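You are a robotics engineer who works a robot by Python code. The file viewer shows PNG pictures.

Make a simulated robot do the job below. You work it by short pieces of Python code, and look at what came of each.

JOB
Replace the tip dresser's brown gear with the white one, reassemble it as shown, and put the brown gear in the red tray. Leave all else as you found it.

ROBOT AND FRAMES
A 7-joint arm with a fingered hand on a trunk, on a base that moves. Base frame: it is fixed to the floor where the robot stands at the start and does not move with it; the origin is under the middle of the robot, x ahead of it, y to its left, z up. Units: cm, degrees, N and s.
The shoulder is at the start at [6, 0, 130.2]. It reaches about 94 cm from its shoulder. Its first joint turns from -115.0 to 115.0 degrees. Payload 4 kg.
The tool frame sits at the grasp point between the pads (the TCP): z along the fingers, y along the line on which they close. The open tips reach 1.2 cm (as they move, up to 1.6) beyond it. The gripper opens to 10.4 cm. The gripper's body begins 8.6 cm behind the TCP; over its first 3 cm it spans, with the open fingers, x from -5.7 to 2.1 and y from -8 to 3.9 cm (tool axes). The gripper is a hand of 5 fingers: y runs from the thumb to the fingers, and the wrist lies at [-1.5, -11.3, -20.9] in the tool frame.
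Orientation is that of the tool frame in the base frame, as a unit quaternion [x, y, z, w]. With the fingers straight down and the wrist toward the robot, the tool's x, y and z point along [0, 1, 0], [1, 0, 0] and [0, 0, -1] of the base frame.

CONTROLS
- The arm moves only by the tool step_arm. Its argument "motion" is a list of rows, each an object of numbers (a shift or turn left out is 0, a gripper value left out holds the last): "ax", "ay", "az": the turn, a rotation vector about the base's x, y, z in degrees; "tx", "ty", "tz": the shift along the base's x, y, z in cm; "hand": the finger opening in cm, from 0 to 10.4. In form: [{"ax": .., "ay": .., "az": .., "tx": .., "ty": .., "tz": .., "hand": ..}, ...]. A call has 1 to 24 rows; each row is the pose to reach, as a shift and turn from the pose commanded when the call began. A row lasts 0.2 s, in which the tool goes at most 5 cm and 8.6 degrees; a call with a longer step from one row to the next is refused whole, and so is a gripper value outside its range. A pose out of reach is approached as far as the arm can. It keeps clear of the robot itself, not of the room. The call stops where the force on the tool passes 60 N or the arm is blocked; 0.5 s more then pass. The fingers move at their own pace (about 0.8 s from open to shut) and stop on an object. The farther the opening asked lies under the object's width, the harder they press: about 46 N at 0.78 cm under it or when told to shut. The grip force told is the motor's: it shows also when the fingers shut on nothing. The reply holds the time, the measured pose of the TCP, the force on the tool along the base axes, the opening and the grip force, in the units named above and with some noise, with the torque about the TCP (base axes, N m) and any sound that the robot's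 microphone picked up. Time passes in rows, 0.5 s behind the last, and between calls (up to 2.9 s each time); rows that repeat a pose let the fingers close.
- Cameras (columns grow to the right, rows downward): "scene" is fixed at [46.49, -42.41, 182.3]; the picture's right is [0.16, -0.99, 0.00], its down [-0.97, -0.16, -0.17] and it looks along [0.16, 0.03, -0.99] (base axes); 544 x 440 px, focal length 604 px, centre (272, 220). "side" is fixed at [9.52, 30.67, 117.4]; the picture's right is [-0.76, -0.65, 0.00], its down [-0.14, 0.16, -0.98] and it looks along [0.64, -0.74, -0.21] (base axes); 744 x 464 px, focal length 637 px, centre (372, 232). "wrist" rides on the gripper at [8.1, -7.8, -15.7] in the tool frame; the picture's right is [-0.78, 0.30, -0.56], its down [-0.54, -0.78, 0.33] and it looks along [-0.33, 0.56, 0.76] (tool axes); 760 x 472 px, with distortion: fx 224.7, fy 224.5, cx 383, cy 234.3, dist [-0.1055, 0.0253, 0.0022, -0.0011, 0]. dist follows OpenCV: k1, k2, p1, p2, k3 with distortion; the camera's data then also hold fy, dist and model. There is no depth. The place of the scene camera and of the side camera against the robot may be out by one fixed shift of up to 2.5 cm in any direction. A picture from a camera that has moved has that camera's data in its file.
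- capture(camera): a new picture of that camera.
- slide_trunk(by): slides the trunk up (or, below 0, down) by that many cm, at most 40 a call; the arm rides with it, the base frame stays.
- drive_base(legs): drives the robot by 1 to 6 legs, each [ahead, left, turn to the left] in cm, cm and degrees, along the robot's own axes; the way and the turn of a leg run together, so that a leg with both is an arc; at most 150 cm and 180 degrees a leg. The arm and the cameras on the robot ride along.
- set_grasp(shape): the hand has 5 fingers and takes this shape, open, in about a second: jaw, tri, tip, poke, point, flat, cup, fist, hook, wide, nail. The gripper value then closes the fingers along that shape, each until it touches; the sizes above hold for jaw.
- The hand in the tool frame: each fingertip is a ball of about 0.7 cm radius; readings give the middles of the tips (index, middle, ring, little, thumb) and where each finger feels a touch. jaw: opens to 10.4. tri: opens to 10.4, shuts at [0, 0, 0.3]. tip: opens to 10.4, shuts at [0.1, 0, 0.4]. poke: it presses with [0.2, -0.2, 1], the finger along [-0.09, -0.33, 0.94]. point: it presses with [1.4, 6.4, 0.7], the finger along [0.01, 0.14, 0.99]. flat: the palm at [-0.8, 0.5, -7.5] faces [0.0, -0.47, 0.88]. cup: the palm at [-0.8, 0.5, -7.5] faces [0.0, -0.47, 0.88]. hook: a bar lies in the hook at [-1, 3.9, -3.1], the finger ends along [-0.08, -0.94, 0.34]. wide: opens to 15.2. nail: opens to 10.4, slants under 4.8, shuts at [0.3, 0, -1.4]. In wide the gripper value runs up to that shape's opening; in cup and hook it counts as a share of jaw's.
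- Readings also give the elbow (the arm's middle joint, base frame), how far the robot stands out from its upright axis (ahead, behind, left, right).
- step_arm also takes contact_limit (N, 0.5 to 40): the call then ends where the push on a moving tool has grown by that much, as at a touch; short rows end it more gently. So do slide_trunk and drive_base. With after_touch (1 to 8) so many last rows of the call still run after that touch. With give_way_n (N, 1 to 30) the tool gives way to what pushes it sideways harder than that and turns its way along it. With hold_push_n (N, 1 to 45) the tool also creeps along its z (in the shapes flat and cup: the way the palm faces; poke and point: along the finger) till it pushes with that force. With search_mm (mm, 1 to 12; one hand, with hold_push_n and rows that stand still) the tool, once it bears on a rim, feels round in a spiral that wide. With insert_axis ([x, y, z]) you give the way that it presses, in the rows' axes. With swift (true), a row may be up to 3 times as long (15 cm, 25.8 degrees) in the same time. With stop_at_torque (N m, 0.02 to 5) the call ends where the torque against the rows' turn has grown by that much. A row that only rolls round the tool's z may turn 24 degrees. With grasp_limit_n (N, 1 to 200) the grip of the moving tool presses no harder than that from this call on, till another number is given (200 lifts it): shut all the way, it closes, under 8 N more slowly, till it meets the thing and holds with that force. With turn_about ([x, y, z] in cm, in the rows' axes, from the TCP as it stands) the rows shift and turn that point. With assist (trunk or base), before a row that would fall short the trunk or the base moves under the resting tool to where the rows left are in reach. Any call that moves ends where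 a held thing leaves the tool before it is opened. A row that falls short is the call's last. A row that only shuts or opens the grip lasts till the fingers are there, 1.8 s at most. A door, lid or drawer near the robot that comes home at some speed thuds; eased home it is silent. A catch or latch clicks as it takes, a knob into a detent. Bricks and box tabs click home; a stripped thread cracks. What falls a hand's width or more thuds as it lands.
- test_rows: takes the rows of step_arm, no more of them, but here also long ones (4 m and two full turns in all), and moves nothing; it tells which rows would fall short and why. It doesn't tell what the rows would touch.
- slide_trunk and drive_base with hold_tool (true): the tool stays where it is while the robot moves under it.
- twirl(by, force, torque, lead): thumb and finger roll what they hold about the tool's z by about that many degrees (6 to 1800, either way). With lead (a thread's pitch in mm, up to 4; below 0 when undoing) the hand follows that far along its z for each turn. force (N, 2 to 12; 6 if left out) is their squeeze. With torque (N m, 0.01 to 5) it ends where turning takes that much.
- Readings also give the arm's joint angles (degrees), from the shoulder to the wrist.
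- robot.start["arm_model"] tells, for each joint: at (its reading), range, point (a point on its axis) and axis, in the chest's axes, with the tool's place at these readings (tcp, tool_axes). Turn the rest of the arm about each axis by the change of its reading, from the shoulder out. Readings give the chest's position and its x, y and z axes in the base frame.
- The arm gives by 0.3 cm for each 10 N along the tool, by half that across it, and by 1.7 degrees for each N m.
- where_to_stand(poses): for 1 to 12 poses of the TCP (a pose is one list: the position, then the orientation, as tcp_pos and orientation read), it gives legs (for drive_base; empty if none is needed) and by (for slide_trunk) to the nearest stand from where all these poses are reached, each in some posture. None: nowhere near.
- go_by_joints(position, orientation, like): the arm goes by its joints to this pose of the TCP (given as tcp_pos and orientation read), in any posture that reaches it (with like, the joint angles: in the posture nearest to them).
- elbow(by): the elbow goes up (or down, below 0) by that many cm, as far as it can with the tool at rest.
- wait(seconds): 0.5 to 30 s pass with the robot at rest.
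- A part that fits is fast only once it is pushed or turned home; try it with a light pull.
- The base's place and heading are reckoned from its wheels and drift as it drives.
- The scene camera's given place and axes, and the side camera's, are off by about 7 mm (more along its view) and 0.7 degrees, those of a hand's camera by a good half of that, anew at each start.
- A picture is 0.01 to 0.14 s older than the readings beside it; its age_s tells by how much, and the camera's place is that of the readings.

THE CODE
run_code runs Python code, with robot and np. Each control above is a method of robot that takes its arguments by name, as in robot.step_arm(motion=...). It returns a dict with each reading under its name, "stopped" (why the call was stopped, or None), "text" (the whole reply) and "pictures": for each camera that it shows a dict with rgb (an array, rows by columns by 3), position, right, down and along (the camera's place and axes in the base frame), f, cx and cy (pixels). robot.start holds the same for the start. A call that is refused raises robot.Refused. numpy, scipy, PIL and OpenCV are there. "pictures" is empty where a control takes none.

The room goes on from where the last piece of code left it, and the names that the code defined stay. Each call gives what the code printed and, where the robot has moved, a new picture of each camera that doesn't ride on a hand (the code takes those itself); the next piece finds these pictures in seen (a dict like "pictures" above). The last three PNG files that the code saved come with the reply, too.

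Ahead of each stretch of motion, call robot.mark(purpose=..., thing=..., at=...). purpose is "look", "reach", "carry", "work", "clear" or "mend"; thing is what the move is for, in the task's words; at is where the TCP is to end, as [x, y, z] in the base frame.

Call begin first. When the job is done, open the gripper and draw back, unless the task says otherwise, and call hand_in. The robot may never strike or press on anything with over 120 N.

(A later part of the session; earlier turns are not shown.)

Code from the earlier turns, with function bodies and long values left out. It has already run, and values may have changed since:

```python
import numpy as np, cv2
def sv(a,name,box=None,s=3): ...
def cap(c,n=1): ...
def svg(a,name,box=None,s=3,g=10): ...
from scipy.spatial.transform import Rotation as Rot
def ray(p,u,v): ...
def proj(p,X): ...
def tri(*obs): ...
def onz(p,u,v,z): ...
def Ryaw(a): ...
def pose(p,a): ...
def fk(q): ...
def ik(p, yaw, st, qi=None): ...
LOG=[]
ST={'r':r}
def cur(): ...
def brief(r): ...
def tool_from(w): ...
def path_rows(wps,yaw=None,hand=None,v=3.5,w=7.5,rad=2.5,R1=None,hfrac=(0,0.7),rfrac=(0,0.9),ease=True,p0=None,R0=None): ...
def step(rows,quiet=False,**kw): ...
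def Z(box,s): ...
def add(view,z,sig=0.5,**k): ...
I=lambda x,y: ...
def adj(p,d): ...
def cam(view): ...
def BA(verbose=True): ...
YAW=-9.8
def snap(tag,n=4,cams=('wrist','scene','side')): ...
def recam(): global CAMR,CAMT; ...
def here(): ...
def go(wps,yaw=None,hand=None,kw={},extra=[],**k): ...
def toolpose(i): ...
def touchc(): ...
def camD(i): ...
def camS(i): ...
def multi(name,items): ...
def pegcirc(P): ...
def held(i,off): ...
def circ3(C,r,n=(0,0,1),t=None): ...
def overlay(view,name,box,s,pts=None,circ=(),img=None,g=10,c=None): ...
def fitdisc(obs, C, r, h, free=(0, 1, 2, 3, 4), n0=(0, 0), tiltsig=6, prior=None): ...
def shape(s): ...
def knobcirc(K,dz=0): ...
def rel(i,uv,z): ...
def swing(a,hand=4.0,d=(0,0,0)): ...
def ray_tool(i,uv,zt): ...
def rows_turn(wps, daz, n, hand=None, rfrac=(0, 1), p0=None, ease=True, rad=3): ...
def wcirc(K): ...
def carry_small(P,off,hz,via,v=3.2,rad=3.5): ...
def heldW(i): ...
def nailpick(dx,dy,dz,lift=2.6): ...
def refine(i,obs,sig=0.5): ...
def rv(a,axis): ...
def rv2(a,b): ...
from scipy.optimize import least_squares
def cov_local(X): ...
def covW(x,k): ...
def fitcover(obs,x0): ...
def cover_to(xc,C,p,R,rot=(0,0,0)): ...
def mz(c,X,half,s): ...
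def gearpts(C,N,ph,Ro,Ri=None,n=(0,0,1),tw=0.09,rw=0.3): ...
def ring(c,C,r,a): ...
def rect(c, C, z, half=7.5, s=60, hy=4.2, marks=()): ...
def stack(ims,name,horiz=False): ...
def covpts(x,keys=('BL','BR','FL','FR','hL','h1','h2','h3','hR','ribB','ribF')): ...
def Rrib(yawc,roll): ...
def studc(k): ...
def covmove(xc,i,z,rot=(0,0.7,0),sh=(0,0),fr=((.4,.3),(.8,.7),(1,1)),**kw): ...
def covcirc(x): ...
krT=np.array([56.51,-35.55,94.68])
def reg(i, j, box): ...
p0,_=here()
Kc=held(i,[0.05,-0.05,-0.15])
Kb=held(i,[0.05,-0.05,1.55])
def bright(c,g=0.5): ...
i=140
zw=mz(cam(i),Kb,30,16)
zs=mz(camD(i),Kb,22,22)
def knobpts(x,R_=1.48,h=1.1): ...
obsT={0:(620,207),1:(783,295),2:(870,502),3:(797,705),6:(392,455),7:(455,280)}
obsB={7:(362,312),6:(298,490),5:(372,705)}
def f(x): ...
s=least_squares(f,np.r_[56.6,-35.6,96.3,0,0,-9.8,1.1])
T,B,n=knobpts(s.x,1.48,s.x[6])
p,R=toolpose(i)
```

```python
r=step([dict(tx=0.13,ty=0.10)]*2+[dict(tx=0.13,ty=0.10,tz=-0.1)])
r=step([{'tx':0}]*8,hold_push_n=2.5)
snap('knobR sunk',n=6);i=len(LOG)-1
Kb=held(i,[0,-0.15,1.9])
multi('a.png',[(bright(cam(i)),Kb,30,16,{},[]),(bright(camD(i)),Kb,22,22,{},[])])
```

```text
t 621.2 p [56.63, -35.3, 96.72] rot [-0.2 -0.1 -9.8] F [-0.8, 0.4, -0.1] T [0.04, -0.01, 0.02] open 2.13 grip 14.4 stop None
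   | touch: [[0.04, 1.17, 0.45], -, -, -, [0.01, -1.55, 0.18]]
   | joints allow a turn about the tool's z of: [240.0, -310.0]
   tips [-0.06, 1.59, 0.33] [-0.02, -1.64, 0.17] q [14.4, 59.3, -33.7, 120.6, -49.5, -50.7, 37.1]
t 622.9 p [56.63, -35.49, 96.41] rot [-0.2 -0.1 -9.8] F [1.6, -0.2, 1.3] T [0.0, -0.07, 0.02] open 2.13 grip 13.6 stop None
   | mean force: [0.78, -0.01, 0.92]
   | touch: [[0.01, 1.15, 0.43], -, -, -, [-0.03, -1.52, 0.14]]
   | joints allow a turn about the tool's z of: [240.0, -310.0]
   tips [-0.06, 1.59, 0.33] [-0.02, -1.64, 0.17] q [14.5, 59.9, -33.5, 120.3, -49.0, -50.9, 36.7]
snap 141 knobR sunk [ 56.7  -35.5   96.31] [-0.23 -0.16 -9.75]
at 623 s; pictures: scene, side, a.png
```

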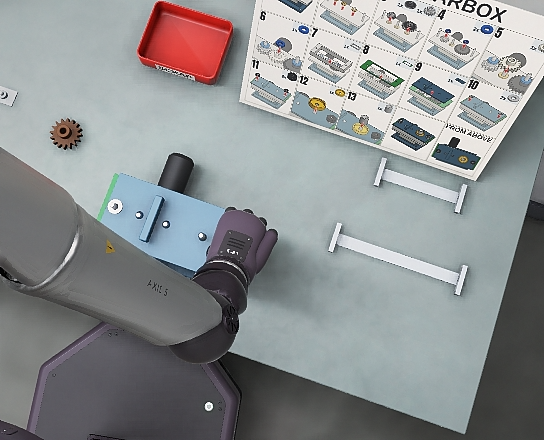

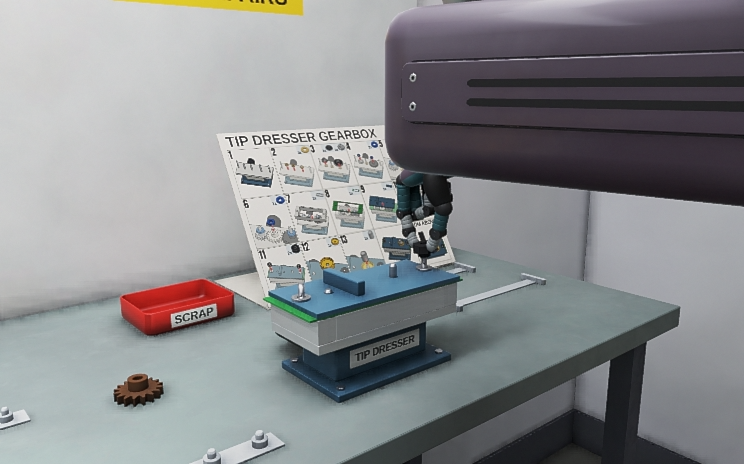

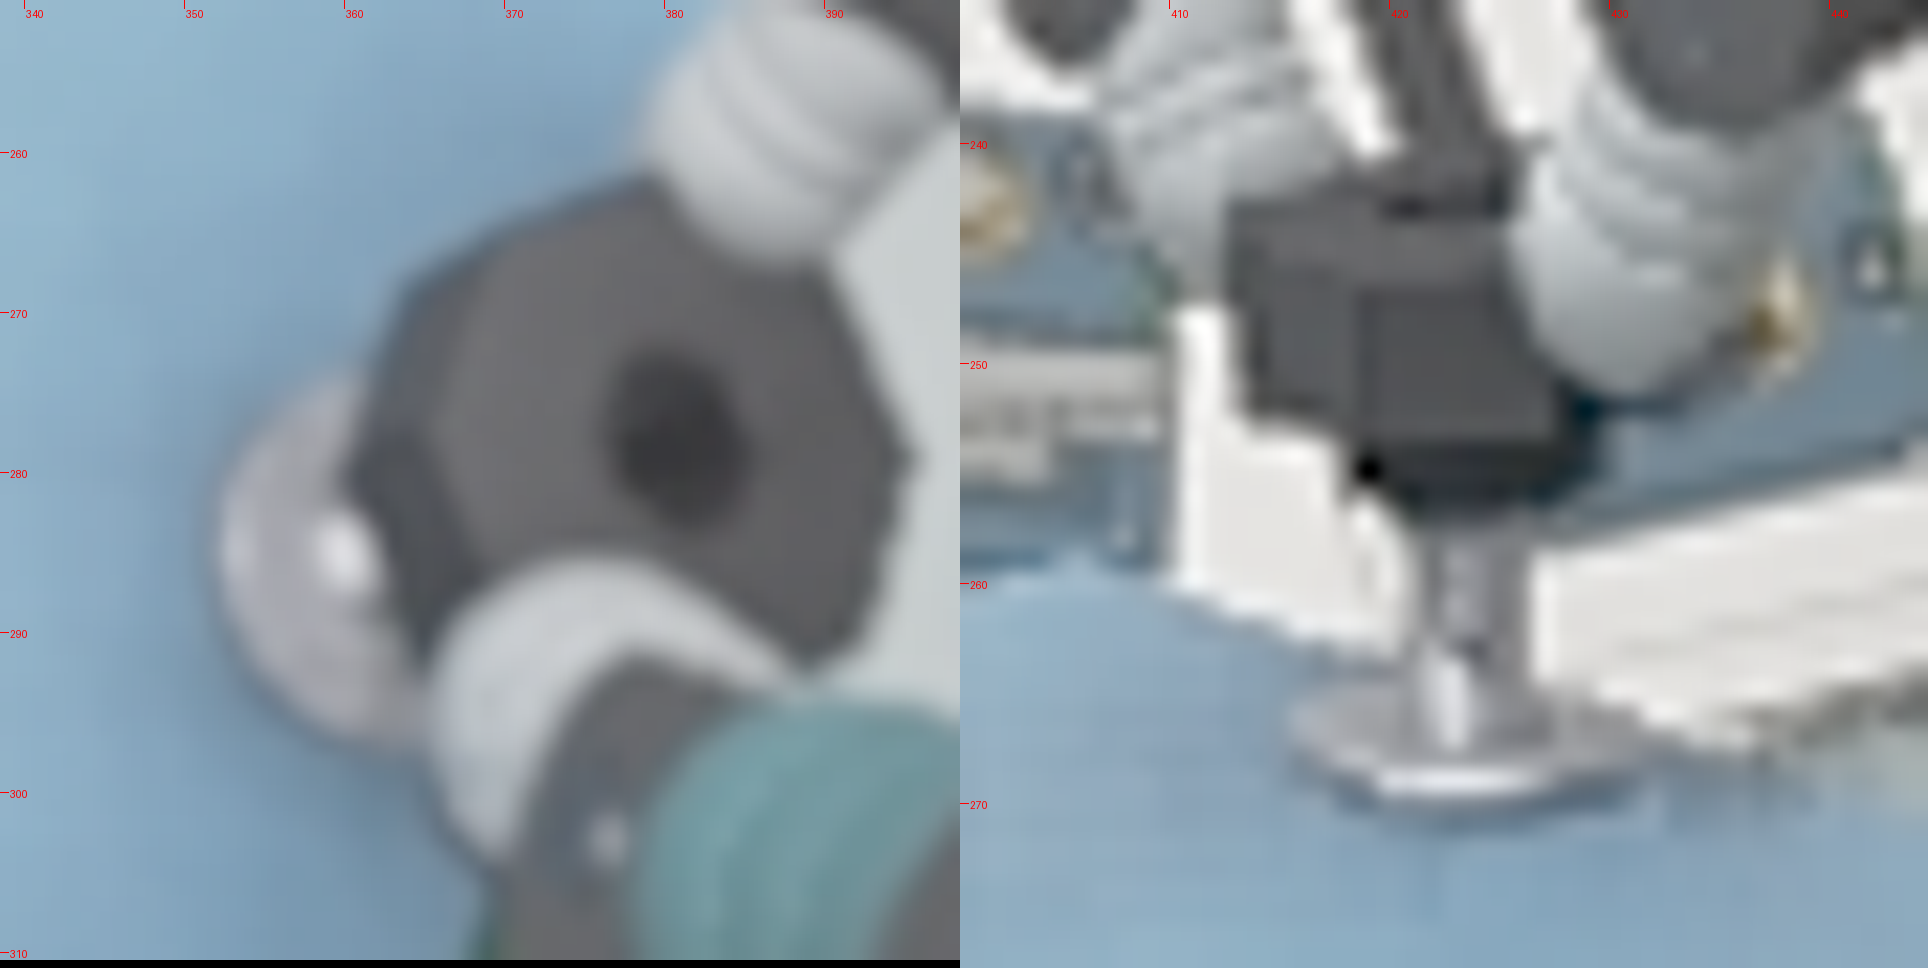

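```python
r=step([dict(tx=0.05),dict(tx=0.10)]+[dict(tx=0.10)]*9,hold_push_n=3)
snap('knobR sunk2',n=6);i=len(LOG)-1
Kb=held(i,[0,-0.15,1.9])
multi('a.png',[(bright(cam(i)),Kb,30,16,{},[]),(bright(camD(i)),Kb,22,22,{},[])])
```

```text
t 625.7 p [56.79, -35.43, 95.55] rot [-0.4 -0.1 -9.8] F [1.6, -1.4, 1.4] T [0.02, -0.02, 0.0] open 2.29 grip 14.0 stop None
   | mean force: [1.63, -1.12, 0.06]
   | touch: [[0.05, 1.09, 0.26], -, -, -, [-0.15, -1.54, 0.27]]
   | joints allow a turn about the tool's z of: [240.0, -310.0]
   tips [0.11, 1.46, 0.33] [-0.1, -1.85, 0.23] q [14.7, 61.3, -32.9, 119.6, -47.8, -51.2, 36.1]
snap 142 knobR sunk2 [ 56.79 -35.52  95.53] [-0.28 -0.21 -9.78]
at 626 s; pictures: scene, side, a.png
```

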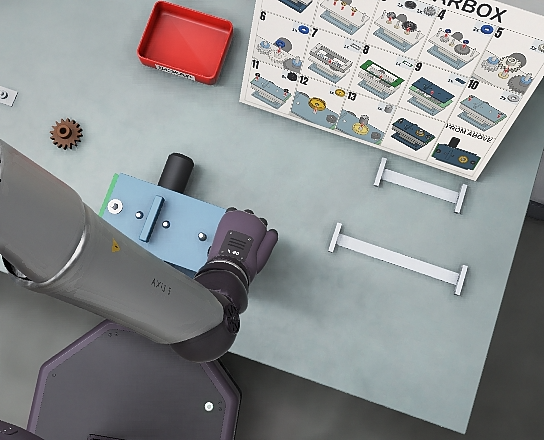

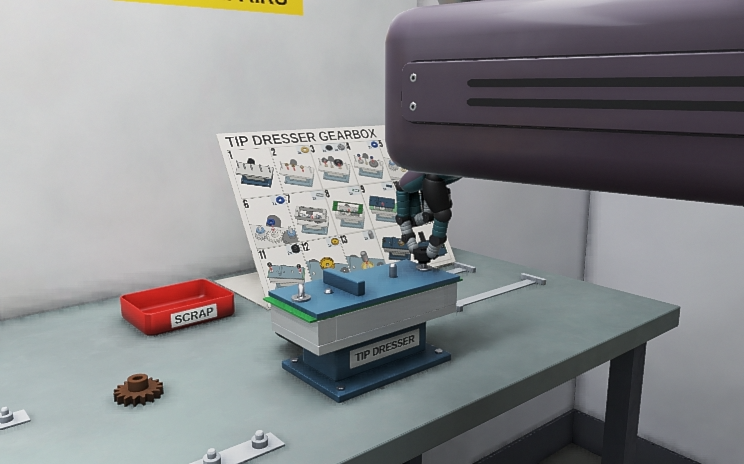

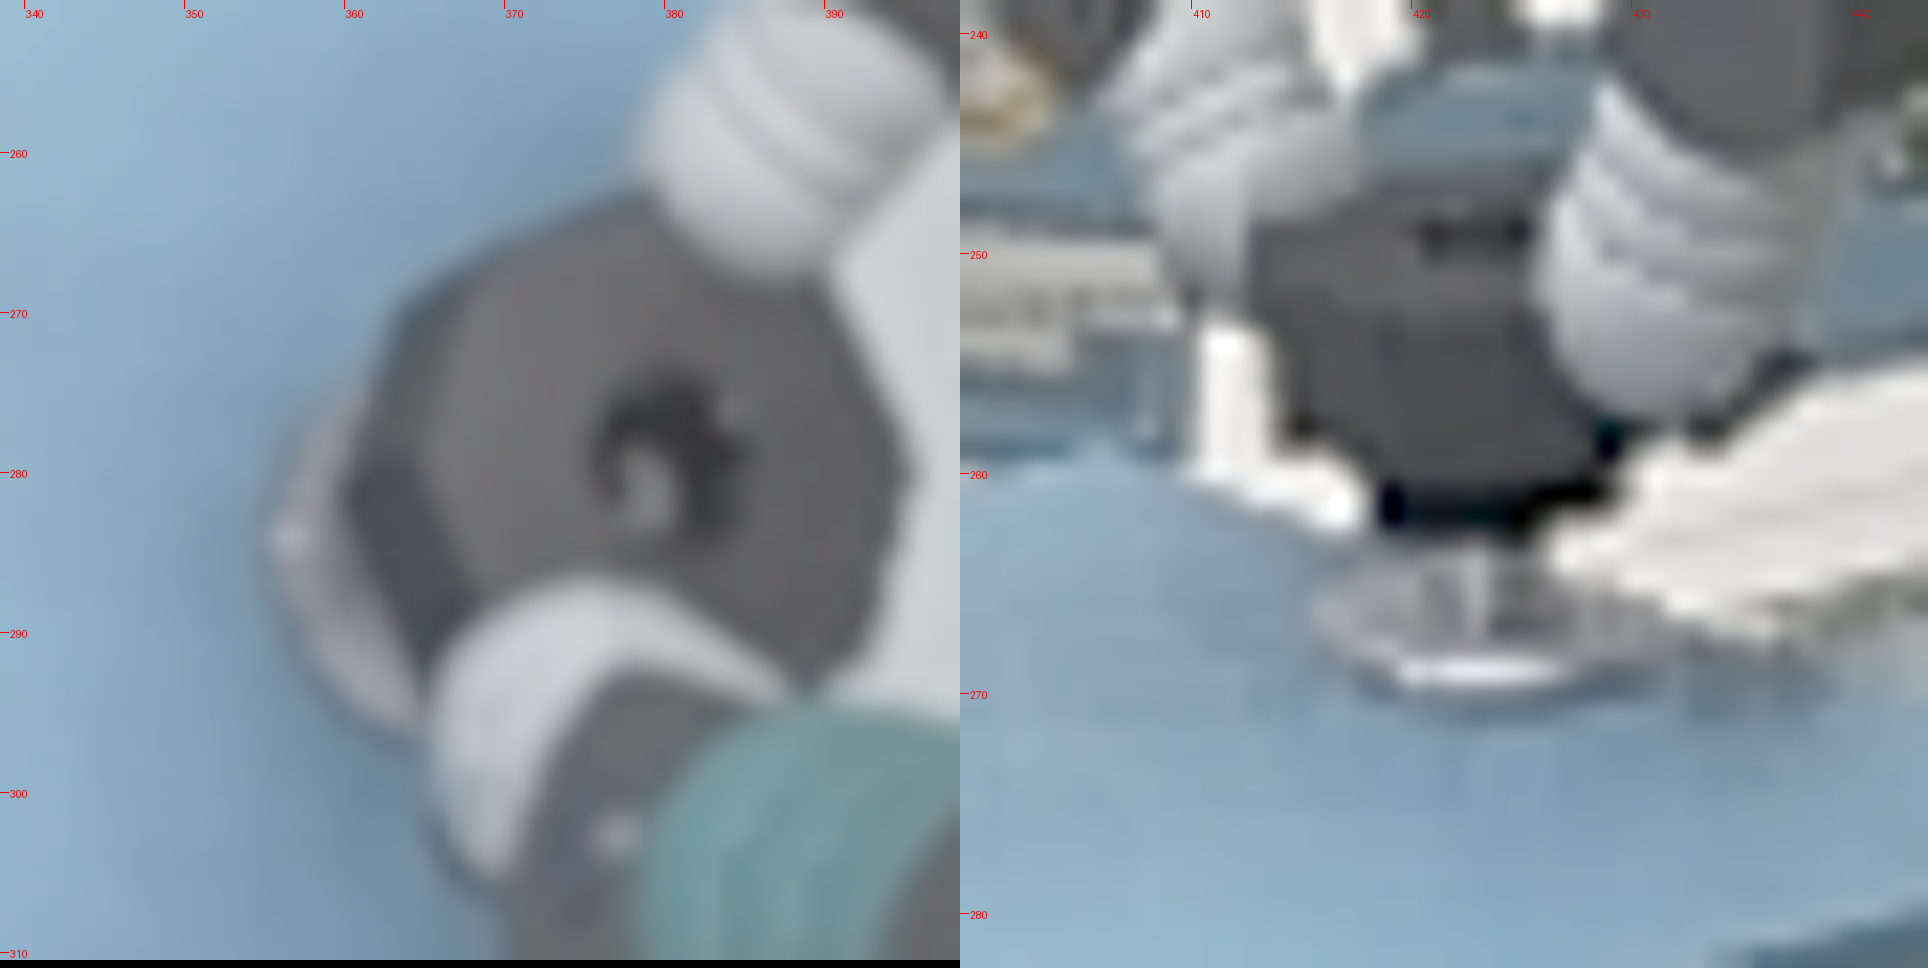

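```python
robot.mark(purpose='work',thing='right knob: screw it down',at=[56.58,-35.55,94.4])
p0,R0=here();d=np.array([56.58,-35.55,94.92])-p0;print(p0,d)
r=step([dict(hand=2.9),dict(hand=3.5,tx=d[0]*.4,ty=d[1]*.4),dict(hand=3.6,tx=d[0],ty=d[1],tz=d[2]*.5),dict(hand=3.6,tx=d[0],ty=d[1],tz=d[2]),dict(hand=3.6,tx=d[0],ty=d[1],tz=d[2])])
snap('knobR settled',n=8);i=len(LOG)-1
Kb=np.r_[krT[:2],94.4]
multi('a.png',[(bright(cam(i)),Kb,30,16,{},[(np.r_[krT[:2],95.15],1.48),(np.r_[krT[:2],95.15],.45)]),(bright(camD(i)),Kb,22,22,{},[(np.r_[krT[:2],95.15],1.48),(np.r_[krT[:2],94.1],1.48)])])
```

```text
[ 56.79 -35.47  95.54] [-0.21 -0.08 -0.62]
t 627.6 p [56.35, -35.44, 94.78] rot [-0.2 -0.1 -9.7] F [-0.6, -0.5, -0.5] T [0.0, -0.03, 0.03] open 3.36 grip 0.0 stop None
   | joints allow a turn about the tool's z of: [240.0, -310.0]
   tips [-0.05, 2.49, 0.39] [0.03, -2.64, 0.22] q [15.2, 62.4, -32.6, 119.4, -47.1, -51.9, 35.3]
snap 143 knobR settled [ 56.46 -35.47  94.96] [-0.24 -0.03 -9.79]
at 628 s; pictures: scene, side, a.png
```

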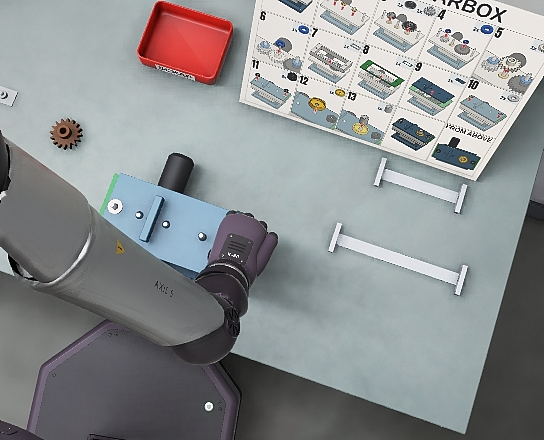

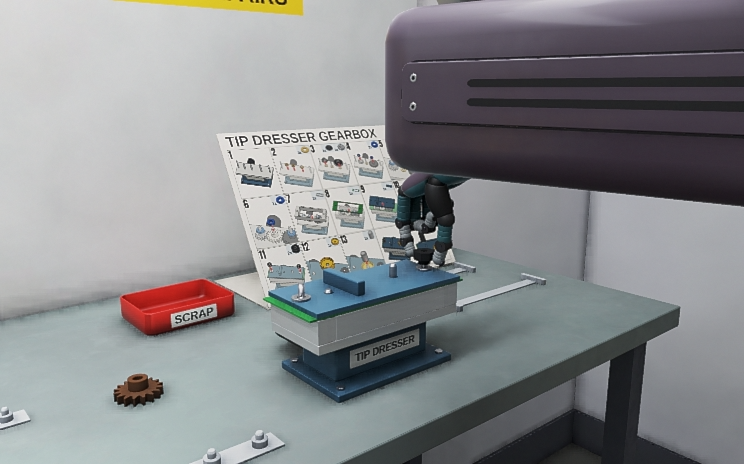

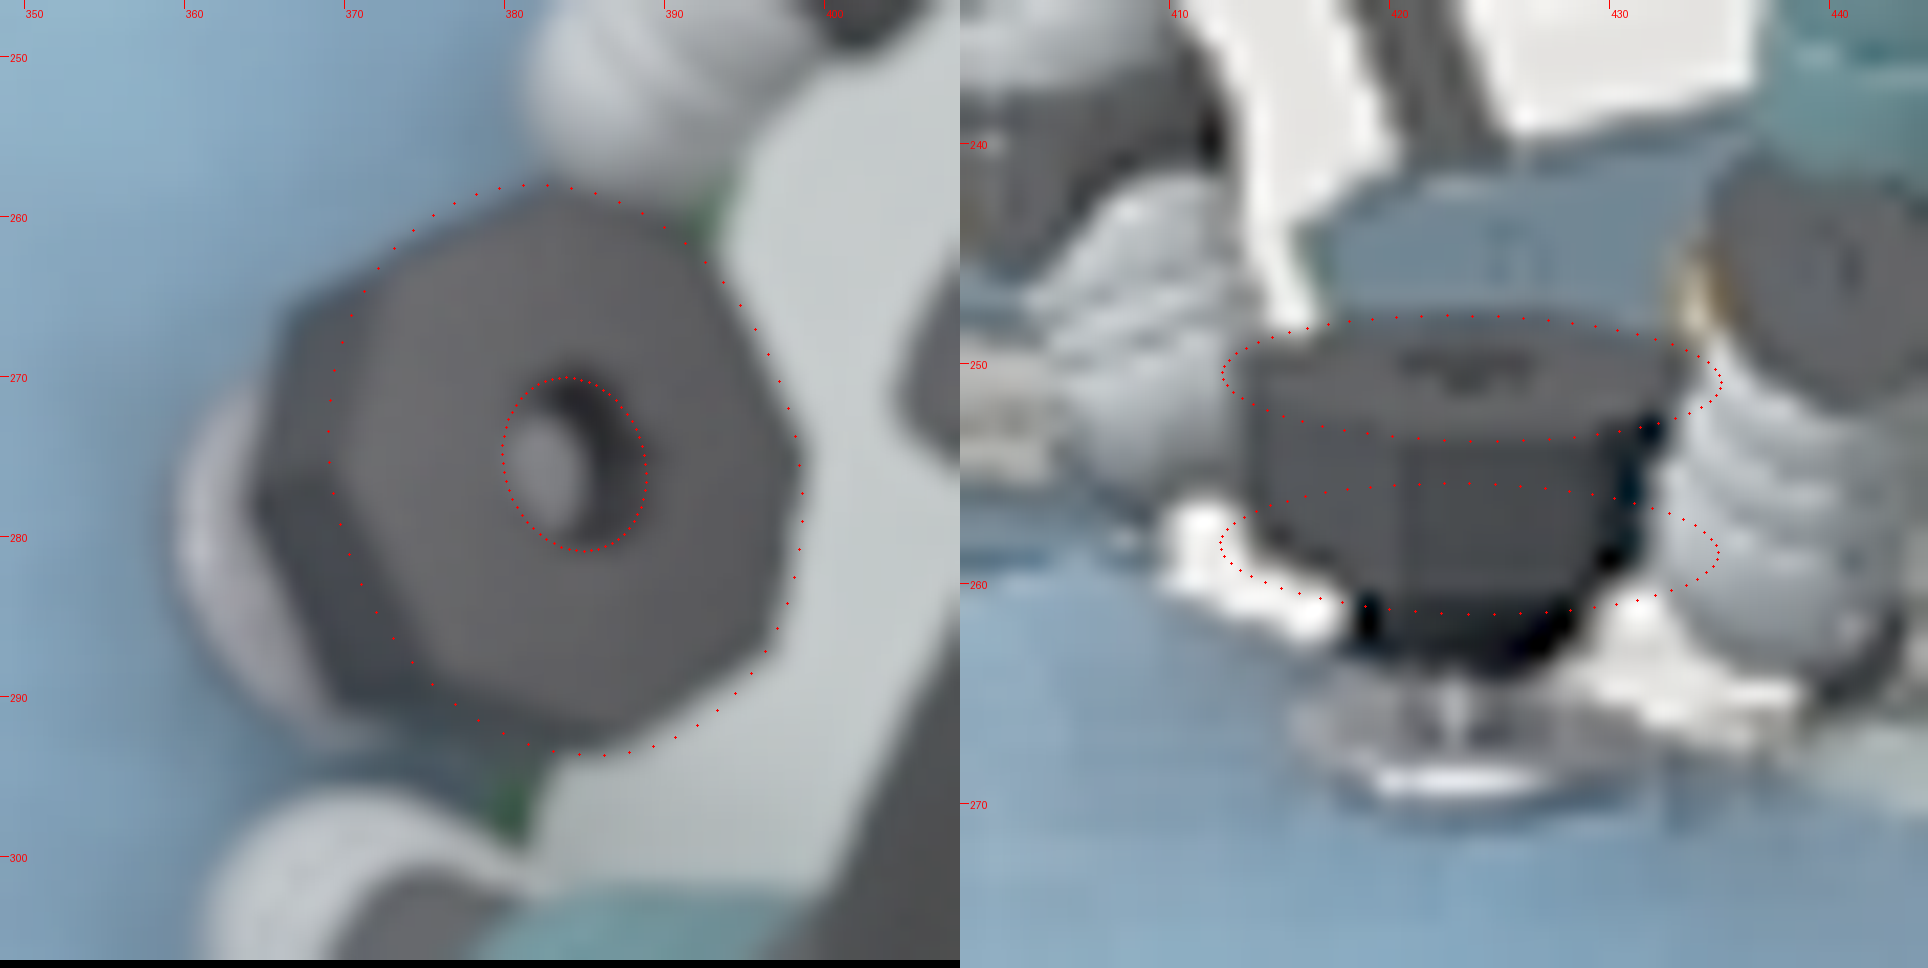

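```python
r=step([dict(tx=0.12,ty=-0.08,hand=3.3)])
print(here()[0])
r=robot.twirl(by=1700,force=6,torque=0.2,lead=1.25);ST['r']=r;ST['hand']=r['opening'];brief(r)
snap('knobR twirl1',n=8);i=len(LOG)-1
multi('a.png',[(bright(cam(i)),Kb,30,16,{},[(np.r_[krT[:2],94.62],1.48),(np.r_[krT[:2],94.62],.45)]),(bright(camD(i)),Kb,22,22,{},[(np.r_[krT[:2],94.62],1.48),(np.r_[krT[:2],93.57],1.48)])])
```

```text
t 628.2 p [56.6, -35.57, 94.95] rot [-0.2  0.  -9.8] F [0.0, 0.1, 0.0] T [-0.01, 0.02, -0.01] open 3.06 grip 0.0 stop None
   | joints allow a turn about the tool's z of: [240.0, -310.0]
   tips [-0.05, 2.35, 0.42] [-0.01, -2.44, 0.31] q [15.2, 62.3, -32.6, 119.2, -47.2, -51.7, 35.5]
[ 56.63 -35.58  95.01]
t 689.4 p [56.64, -35.58, 94.56] rot [-0.2  0.  -9.7] F [0.1, -0.8, -0.1] T [0.02, 0.02, 0.0] open 3.35 grip 0.0 stop None
   | mean force: [0.33, 0.66, -0.19]
   | fingers rolled: 1158.0
   | strokes: 30
   tips [-0.11, 2.16, 0.44] [-0.01, -2.56, 0.28] q [15.5, 63.1, -32.3, 118.7, -47.0, -51.9, 35.3]
snap 144 knobR twirl1 [ 56.63 -35.59  94.61] [-0.18 -0.01 -9.53]
at 689 s; pictures: scene, side, a.png
```

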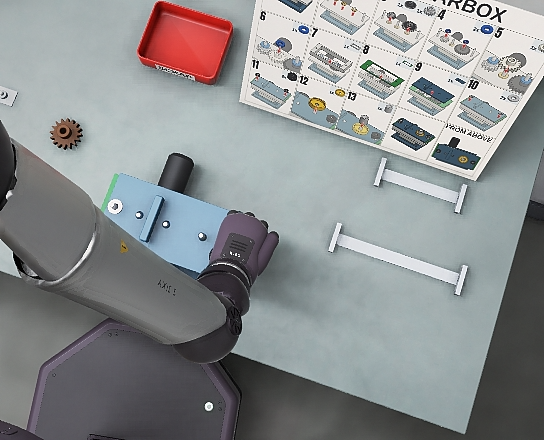

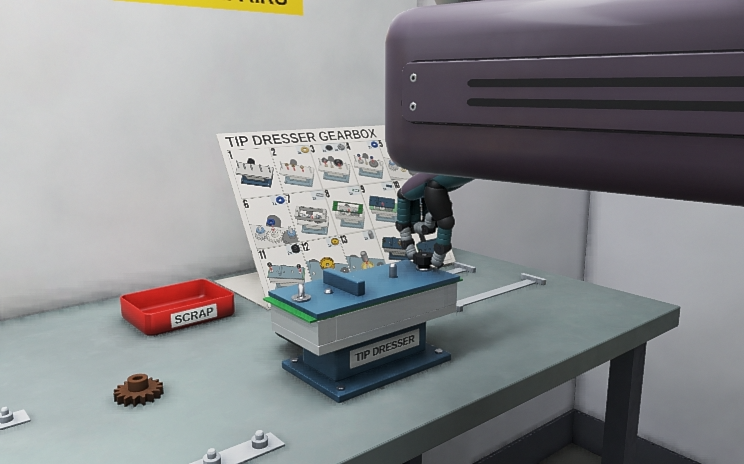

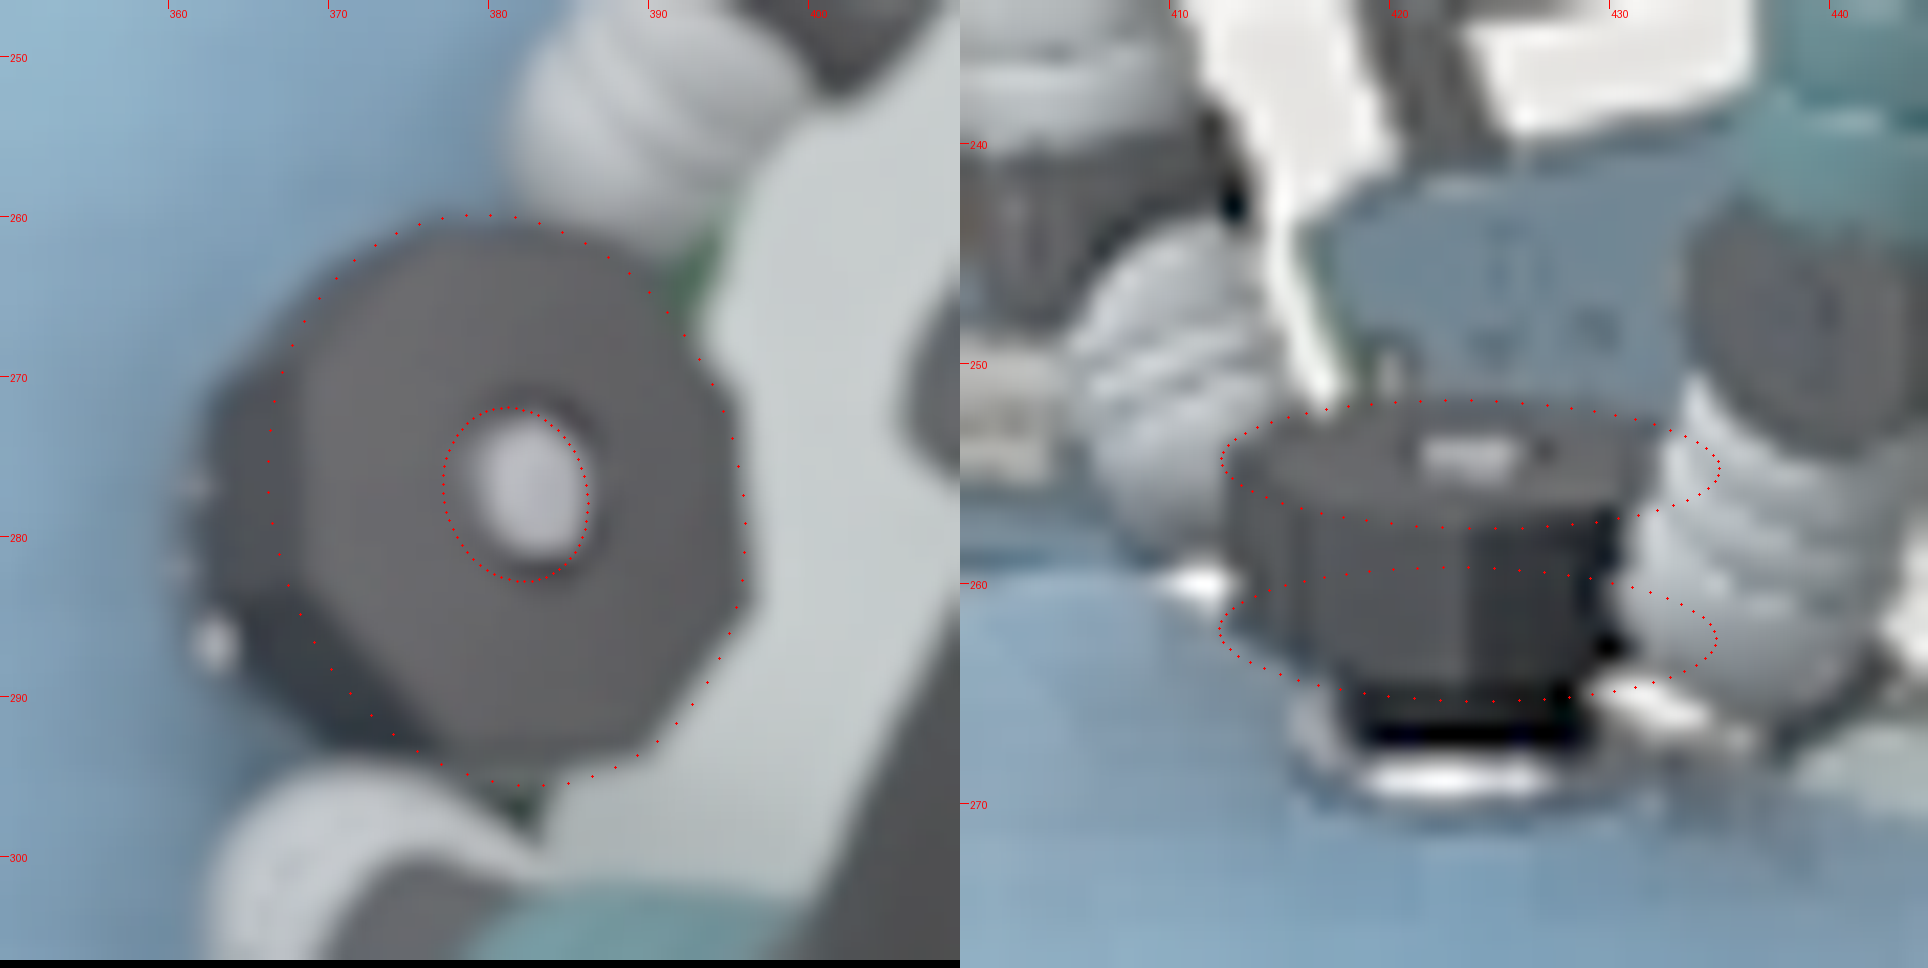

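```python
r=robot.twirl(by=720,force=6,torque=0.2,lead=1.25);ST['r']=r;ST['hand']=r['opening'];brief(r)
snap('knobR twirl2',n=8);i=len(LOG)-1
multi('a.png',[(bright(cam(i)),Kb,30,16,{},[(np.r_[krT[:2],94.62],1.48),(np.r_[krT[:2],94.62],.45)]),(bright(camD(i)),Kb,22,22,{},[(np.r_[krT[:2],94.62],1.48),(np.r_[krT[:2],93.57],1.48)])])
```

```text
t 714.6 p [56.64, -35.66, 94.51] rot [ 0.2 -0.1 -9.8] F [0.2, 0.7, -0.3] T [0.0, 0.02, 0.0] open 3.68 grip 0.0 stop the twist at the wrist rose to the torque asked for
   | mean force: [0.02, 0.37, 0.46]
   | fingers rolled: 109.0
   | strokes: 4
   | stopped: the twist at the wrist rose to the torque asked for
   tips [-0.06, 2.49, 0.42] [0.03, -2.61, 0.26] q [18.8, 61.5, -28.8, 118.6, -47.2, -49.6, 32.8]
snap 145 knobR twirl2 [ 56.7  -35.49  94.38] [ 0.09 -0.07 -9.76]
at 715 s; pictures: scene, side, a.png
```

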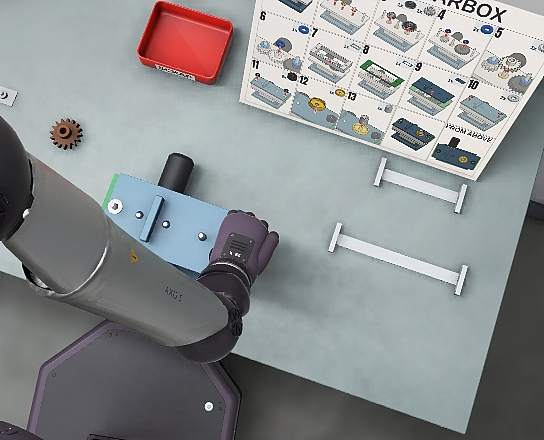

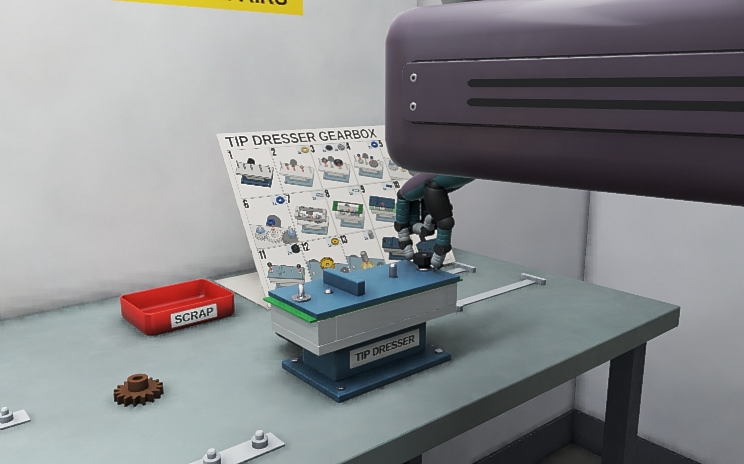

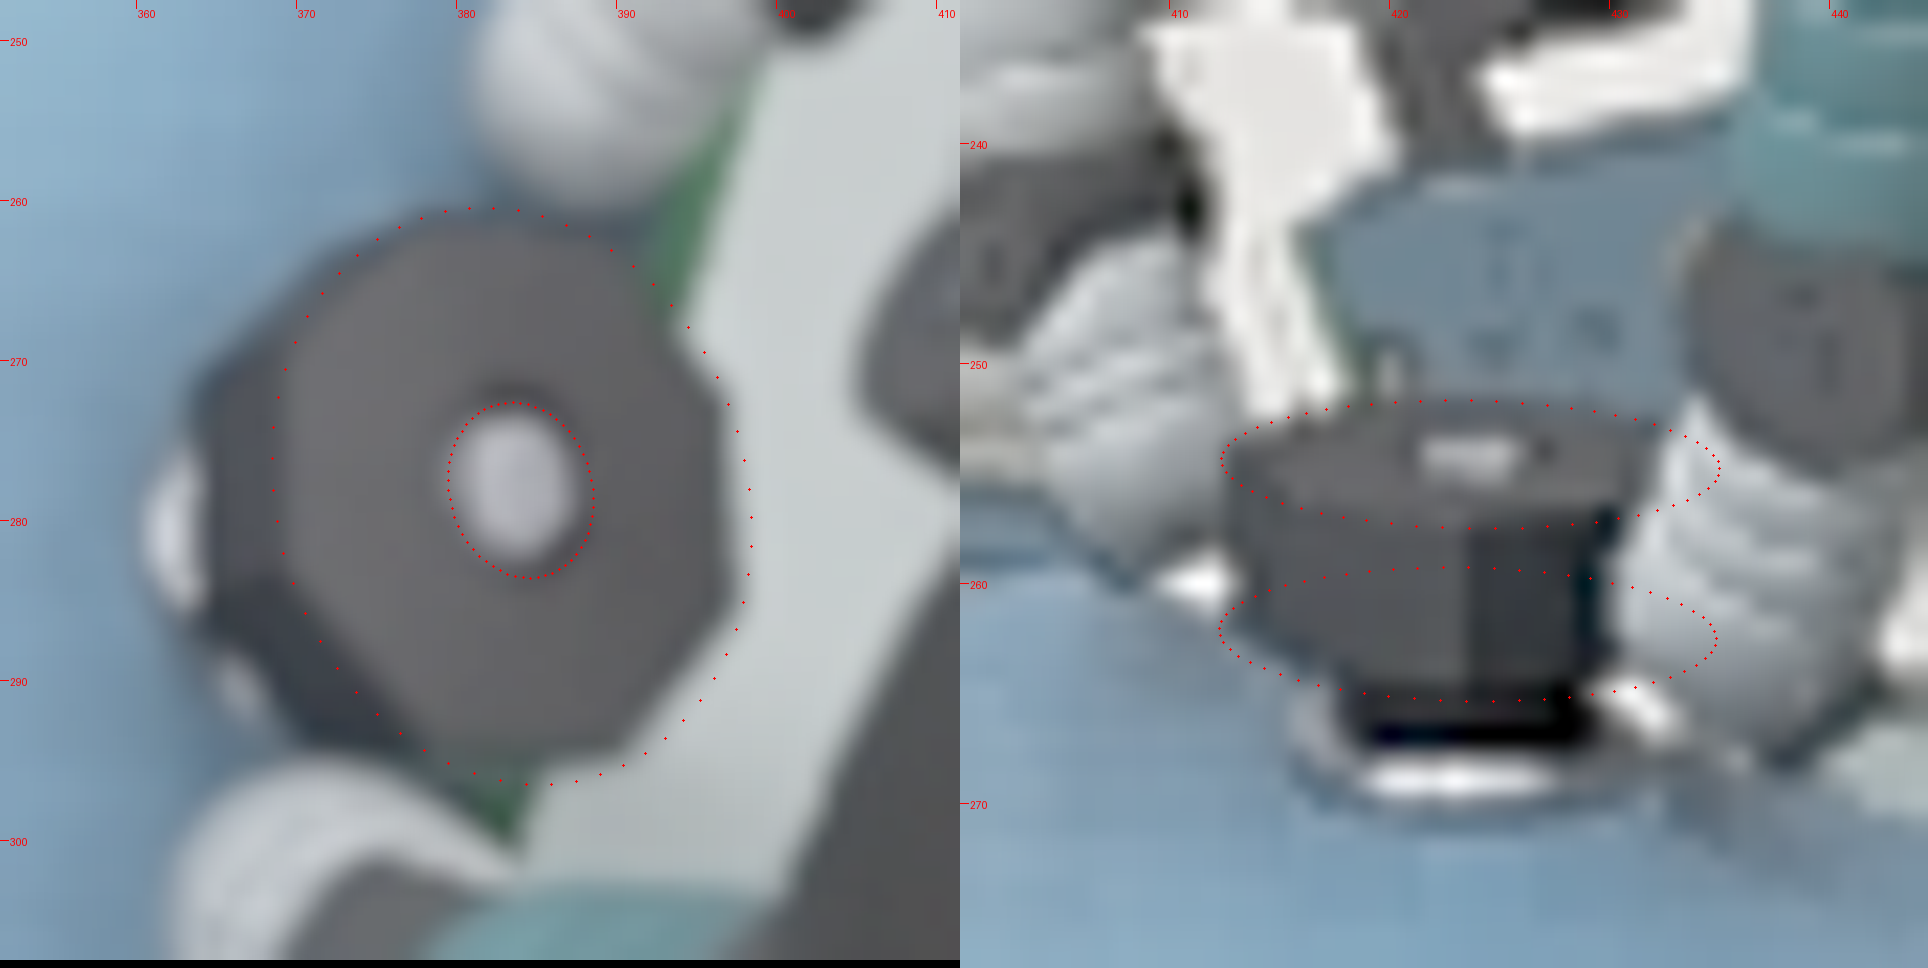

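```python
print([(k,e['tag']) for k,e in enumerate(LOG[:45])])
multi('a.png',[(bright(camD(k)),Kb,20,15,{},[(np.r_[krT[:2],94.62],1.48)]) for k in (0,1,145)])
```

```text
[(0, 'stand'), (1, 'abovecut'), (2, 'atcut'), (3, 'cutgrip'), (4, 'cutlift'), (5, 'cutpull'), (6, 'tri'), (7, 'trigrip'), (8, 'trigrip2'), (9, 'tripull'), (10, 'tripull2'), (11, 'trigrip3'), (12, 'twist'), (13, 'pull5'), (14, 'overpegs'), (15, 'hover6'), (16, 'seat6'), (17, 'cutparked'), (18, 'overdish'), (19, 'dishgrip'), (20, 'dishlift'), (21, 'hover5'), (22, 'seat5'), (23, 'dishparked'), (24, 'overKL'), (25, 'atKL'), (26, 'KLturn1'), (27, 'KLback'), (28, 'KLturn2'), (29, 'KLturn3'), (30, 'hover4'), (31, 'seat4'), (32, 'KLparked'), (33, 'overKR'), (34, 'KRturn'), (35, 'KRturn2'), (36, 'hover3'), (37, 'seat3'), (38, 'KRparked'), (39, 'overWL'), (40, 'WLdown'), (41, 'WLshut'), (42, 'WLshut2'), (43, 'WLlift'), (44, 'hover2')]
at 715 s; pictures: a.png
```

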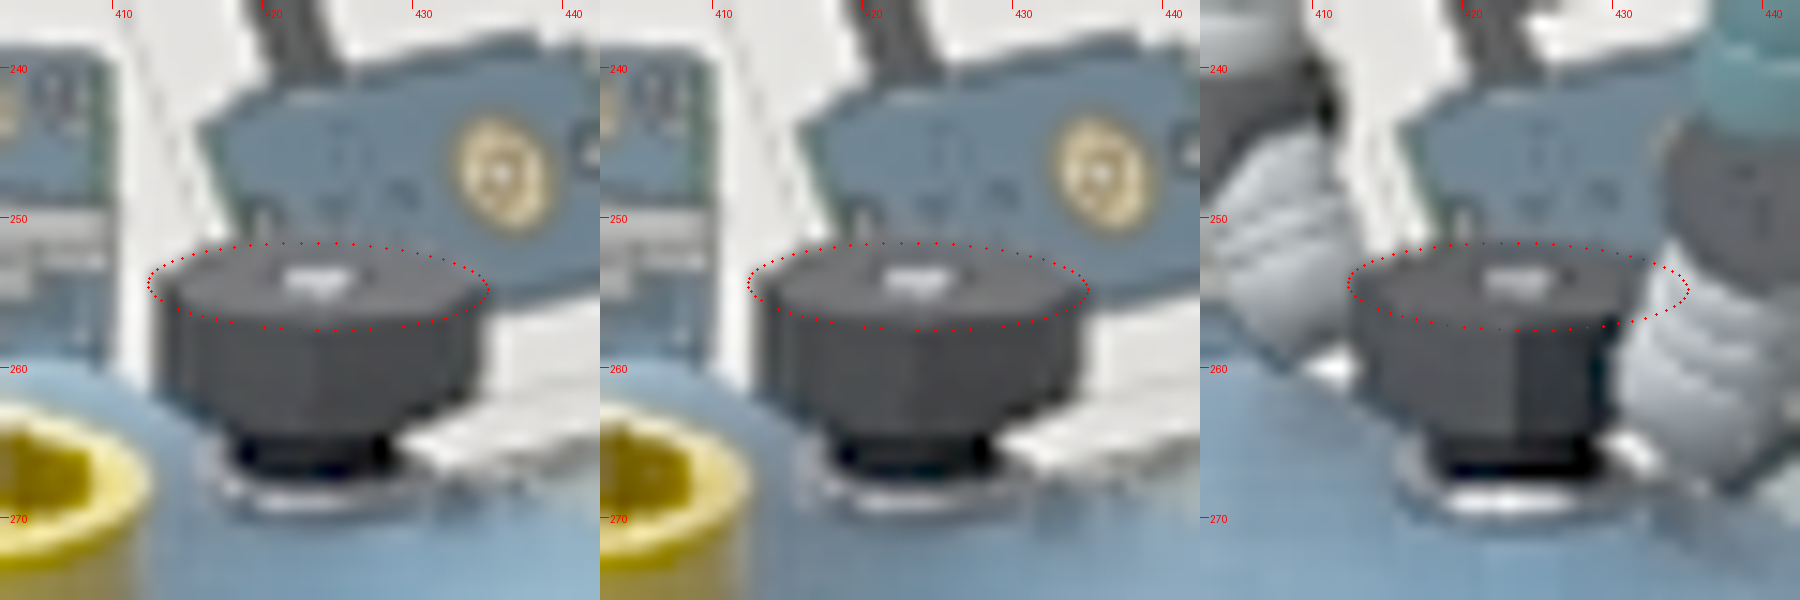

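```python
robot.mark(purpose='reach',thing='left knob',at=[56.25,9.7,84.25])
p0,_=here()
r=go([(p0[0],p0[1],99.5),(56.2,-5,98.5),(56.25,9.7,92),(56.25,9.7,87.0)],yaw=YAW,hand=4.2,v=4.0,rad=3.0,hfrac=(0,0.1))
snap('above knobL');i=len(LOG)-1
K=np.array([56.23,9.71,84.54])
multi('a.png',[(bright(cam(i)),K,30,16,{},[(K,1.48),(K,.45)])])
```

```text
t 719.6 p [56.16, 9.69, 87.08] rot [ 0.1 -0.1 -9.8] F [-0.8, -0.8, 0.8] T [0.03, 0.02, 0.02] open 4.14 grip 0.1 stop None
   | joints allow a turn about the tool's z of: [10.0, -360.0]
   tips [0.05, 2.68, 0.41] [-0.05, -2.75, 0.32] q [-60.7, 71.1, -15.7, 113.7, 45.5, -27.1, 22.6]
snap 146 above knobL [56.17  9.67 87.01] [ 0.09 -0.05 -9.81]
at 720 s; pictures: scene, side, a.png
```

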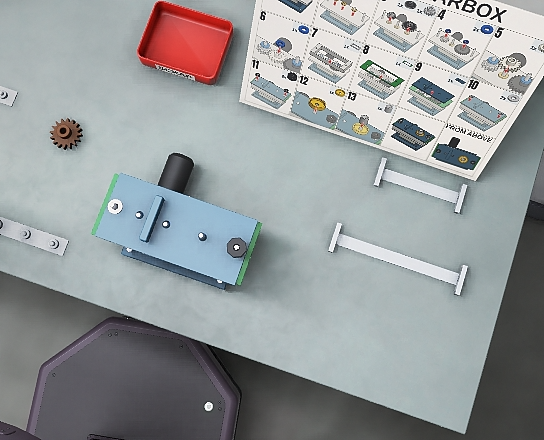

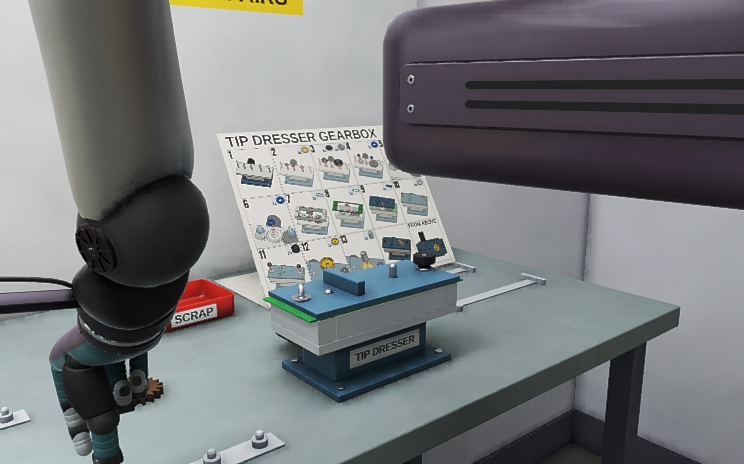

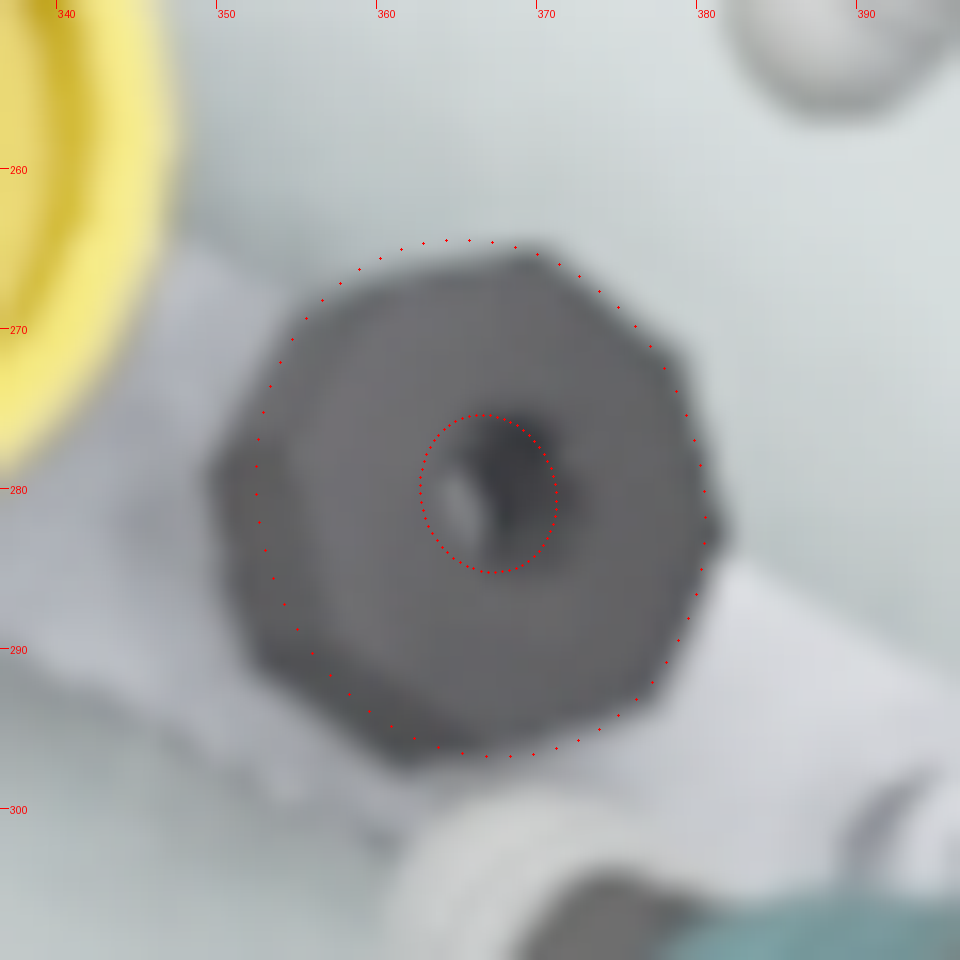

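```python
i=146;c=cam(i);z=mz(c,K,30,16)
cs=[(540,243),(680,355),(733,535),(660,708),(490,757),(338,643),(293,450),(372,285)]
W=np.array([onz(c,*z(*p),84.54) for p in cs]);C=W.mean(0)
ang=np.degrees(np.arctan2(W[:,1]-C[1],W[:,0]-C[0]));print(C,ang)
flat=np.degrees(np.angle(np.mean(np.exp(8j*np.radians(ang-22.5)))))/8;print('flat normal',flat)
p,R=toolpose(i);print(R.inv().apply(C-p))
yw=float(np.clip(flat,-16,-6))
r=go([(C[0]+0.03,C[1],84.25)],yaw=yw,hand=3.6,v=1.2,extra=[{}])
r=step([dict(hand=0)],grasp_limit_n=8)
snap('knobL gripped');i=len(LOG)-1
multi('a.png',[(bright(cam(i)),K,30,16,{},[(C,1.48)])])
```

```text
[56.28  9.53 84.54] [   6.74  -37.67  -81.74 -127.9  -174.19  141.52   97.86   53.37]
flat normal -15.251289468838591
[-0.12  0.13  2.47]
t 720.8 p [56.28, 9.74, 84.29] rot [ -0.1   0.2 -15. ] F [0.0, 0.2, 1.0] T [0.02, 0.0, 0.0] open 3.53 grip 0.1 stop None
   | joints allow a turn about the tool's z of: [0.0, -360.0]
   tips [-0.01, 2.57, 0.4] [0.04, -2.57, 0.36] q [-62.6, 75.9, -16.6, 109.0, 53.8, -24.2, 21.9]
t 722.1 p [56.29, 9.69, 84.28] rot [ -0.2   0.2 -15.1] F [-0.2, -0.6, -0.3] T [-0.01, 0.0, -0.01] open 2.42 grip 8.2 stop None
   | mean force: [0.04, -0.25, 0.07]
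   | touch: [[-0.01, 1.24, 0.4], -, -, -, [0.03, -1.59, 0.29]]
   | joints allow a turn about the tool's z of: [0.0, -360.0]
   tips [0.01, 1.72, 0.35] [-0.06, -2.08, 0.27] q [-62.5, 76.0, -16.6, 109.0, 53.8, -24.2, 21.9]
snap 147 knobL gripped [56.41  9.59 84.37] [ -0.06   0.06 -15.09]
at 722 s; pictures: scene, side, a.png
```

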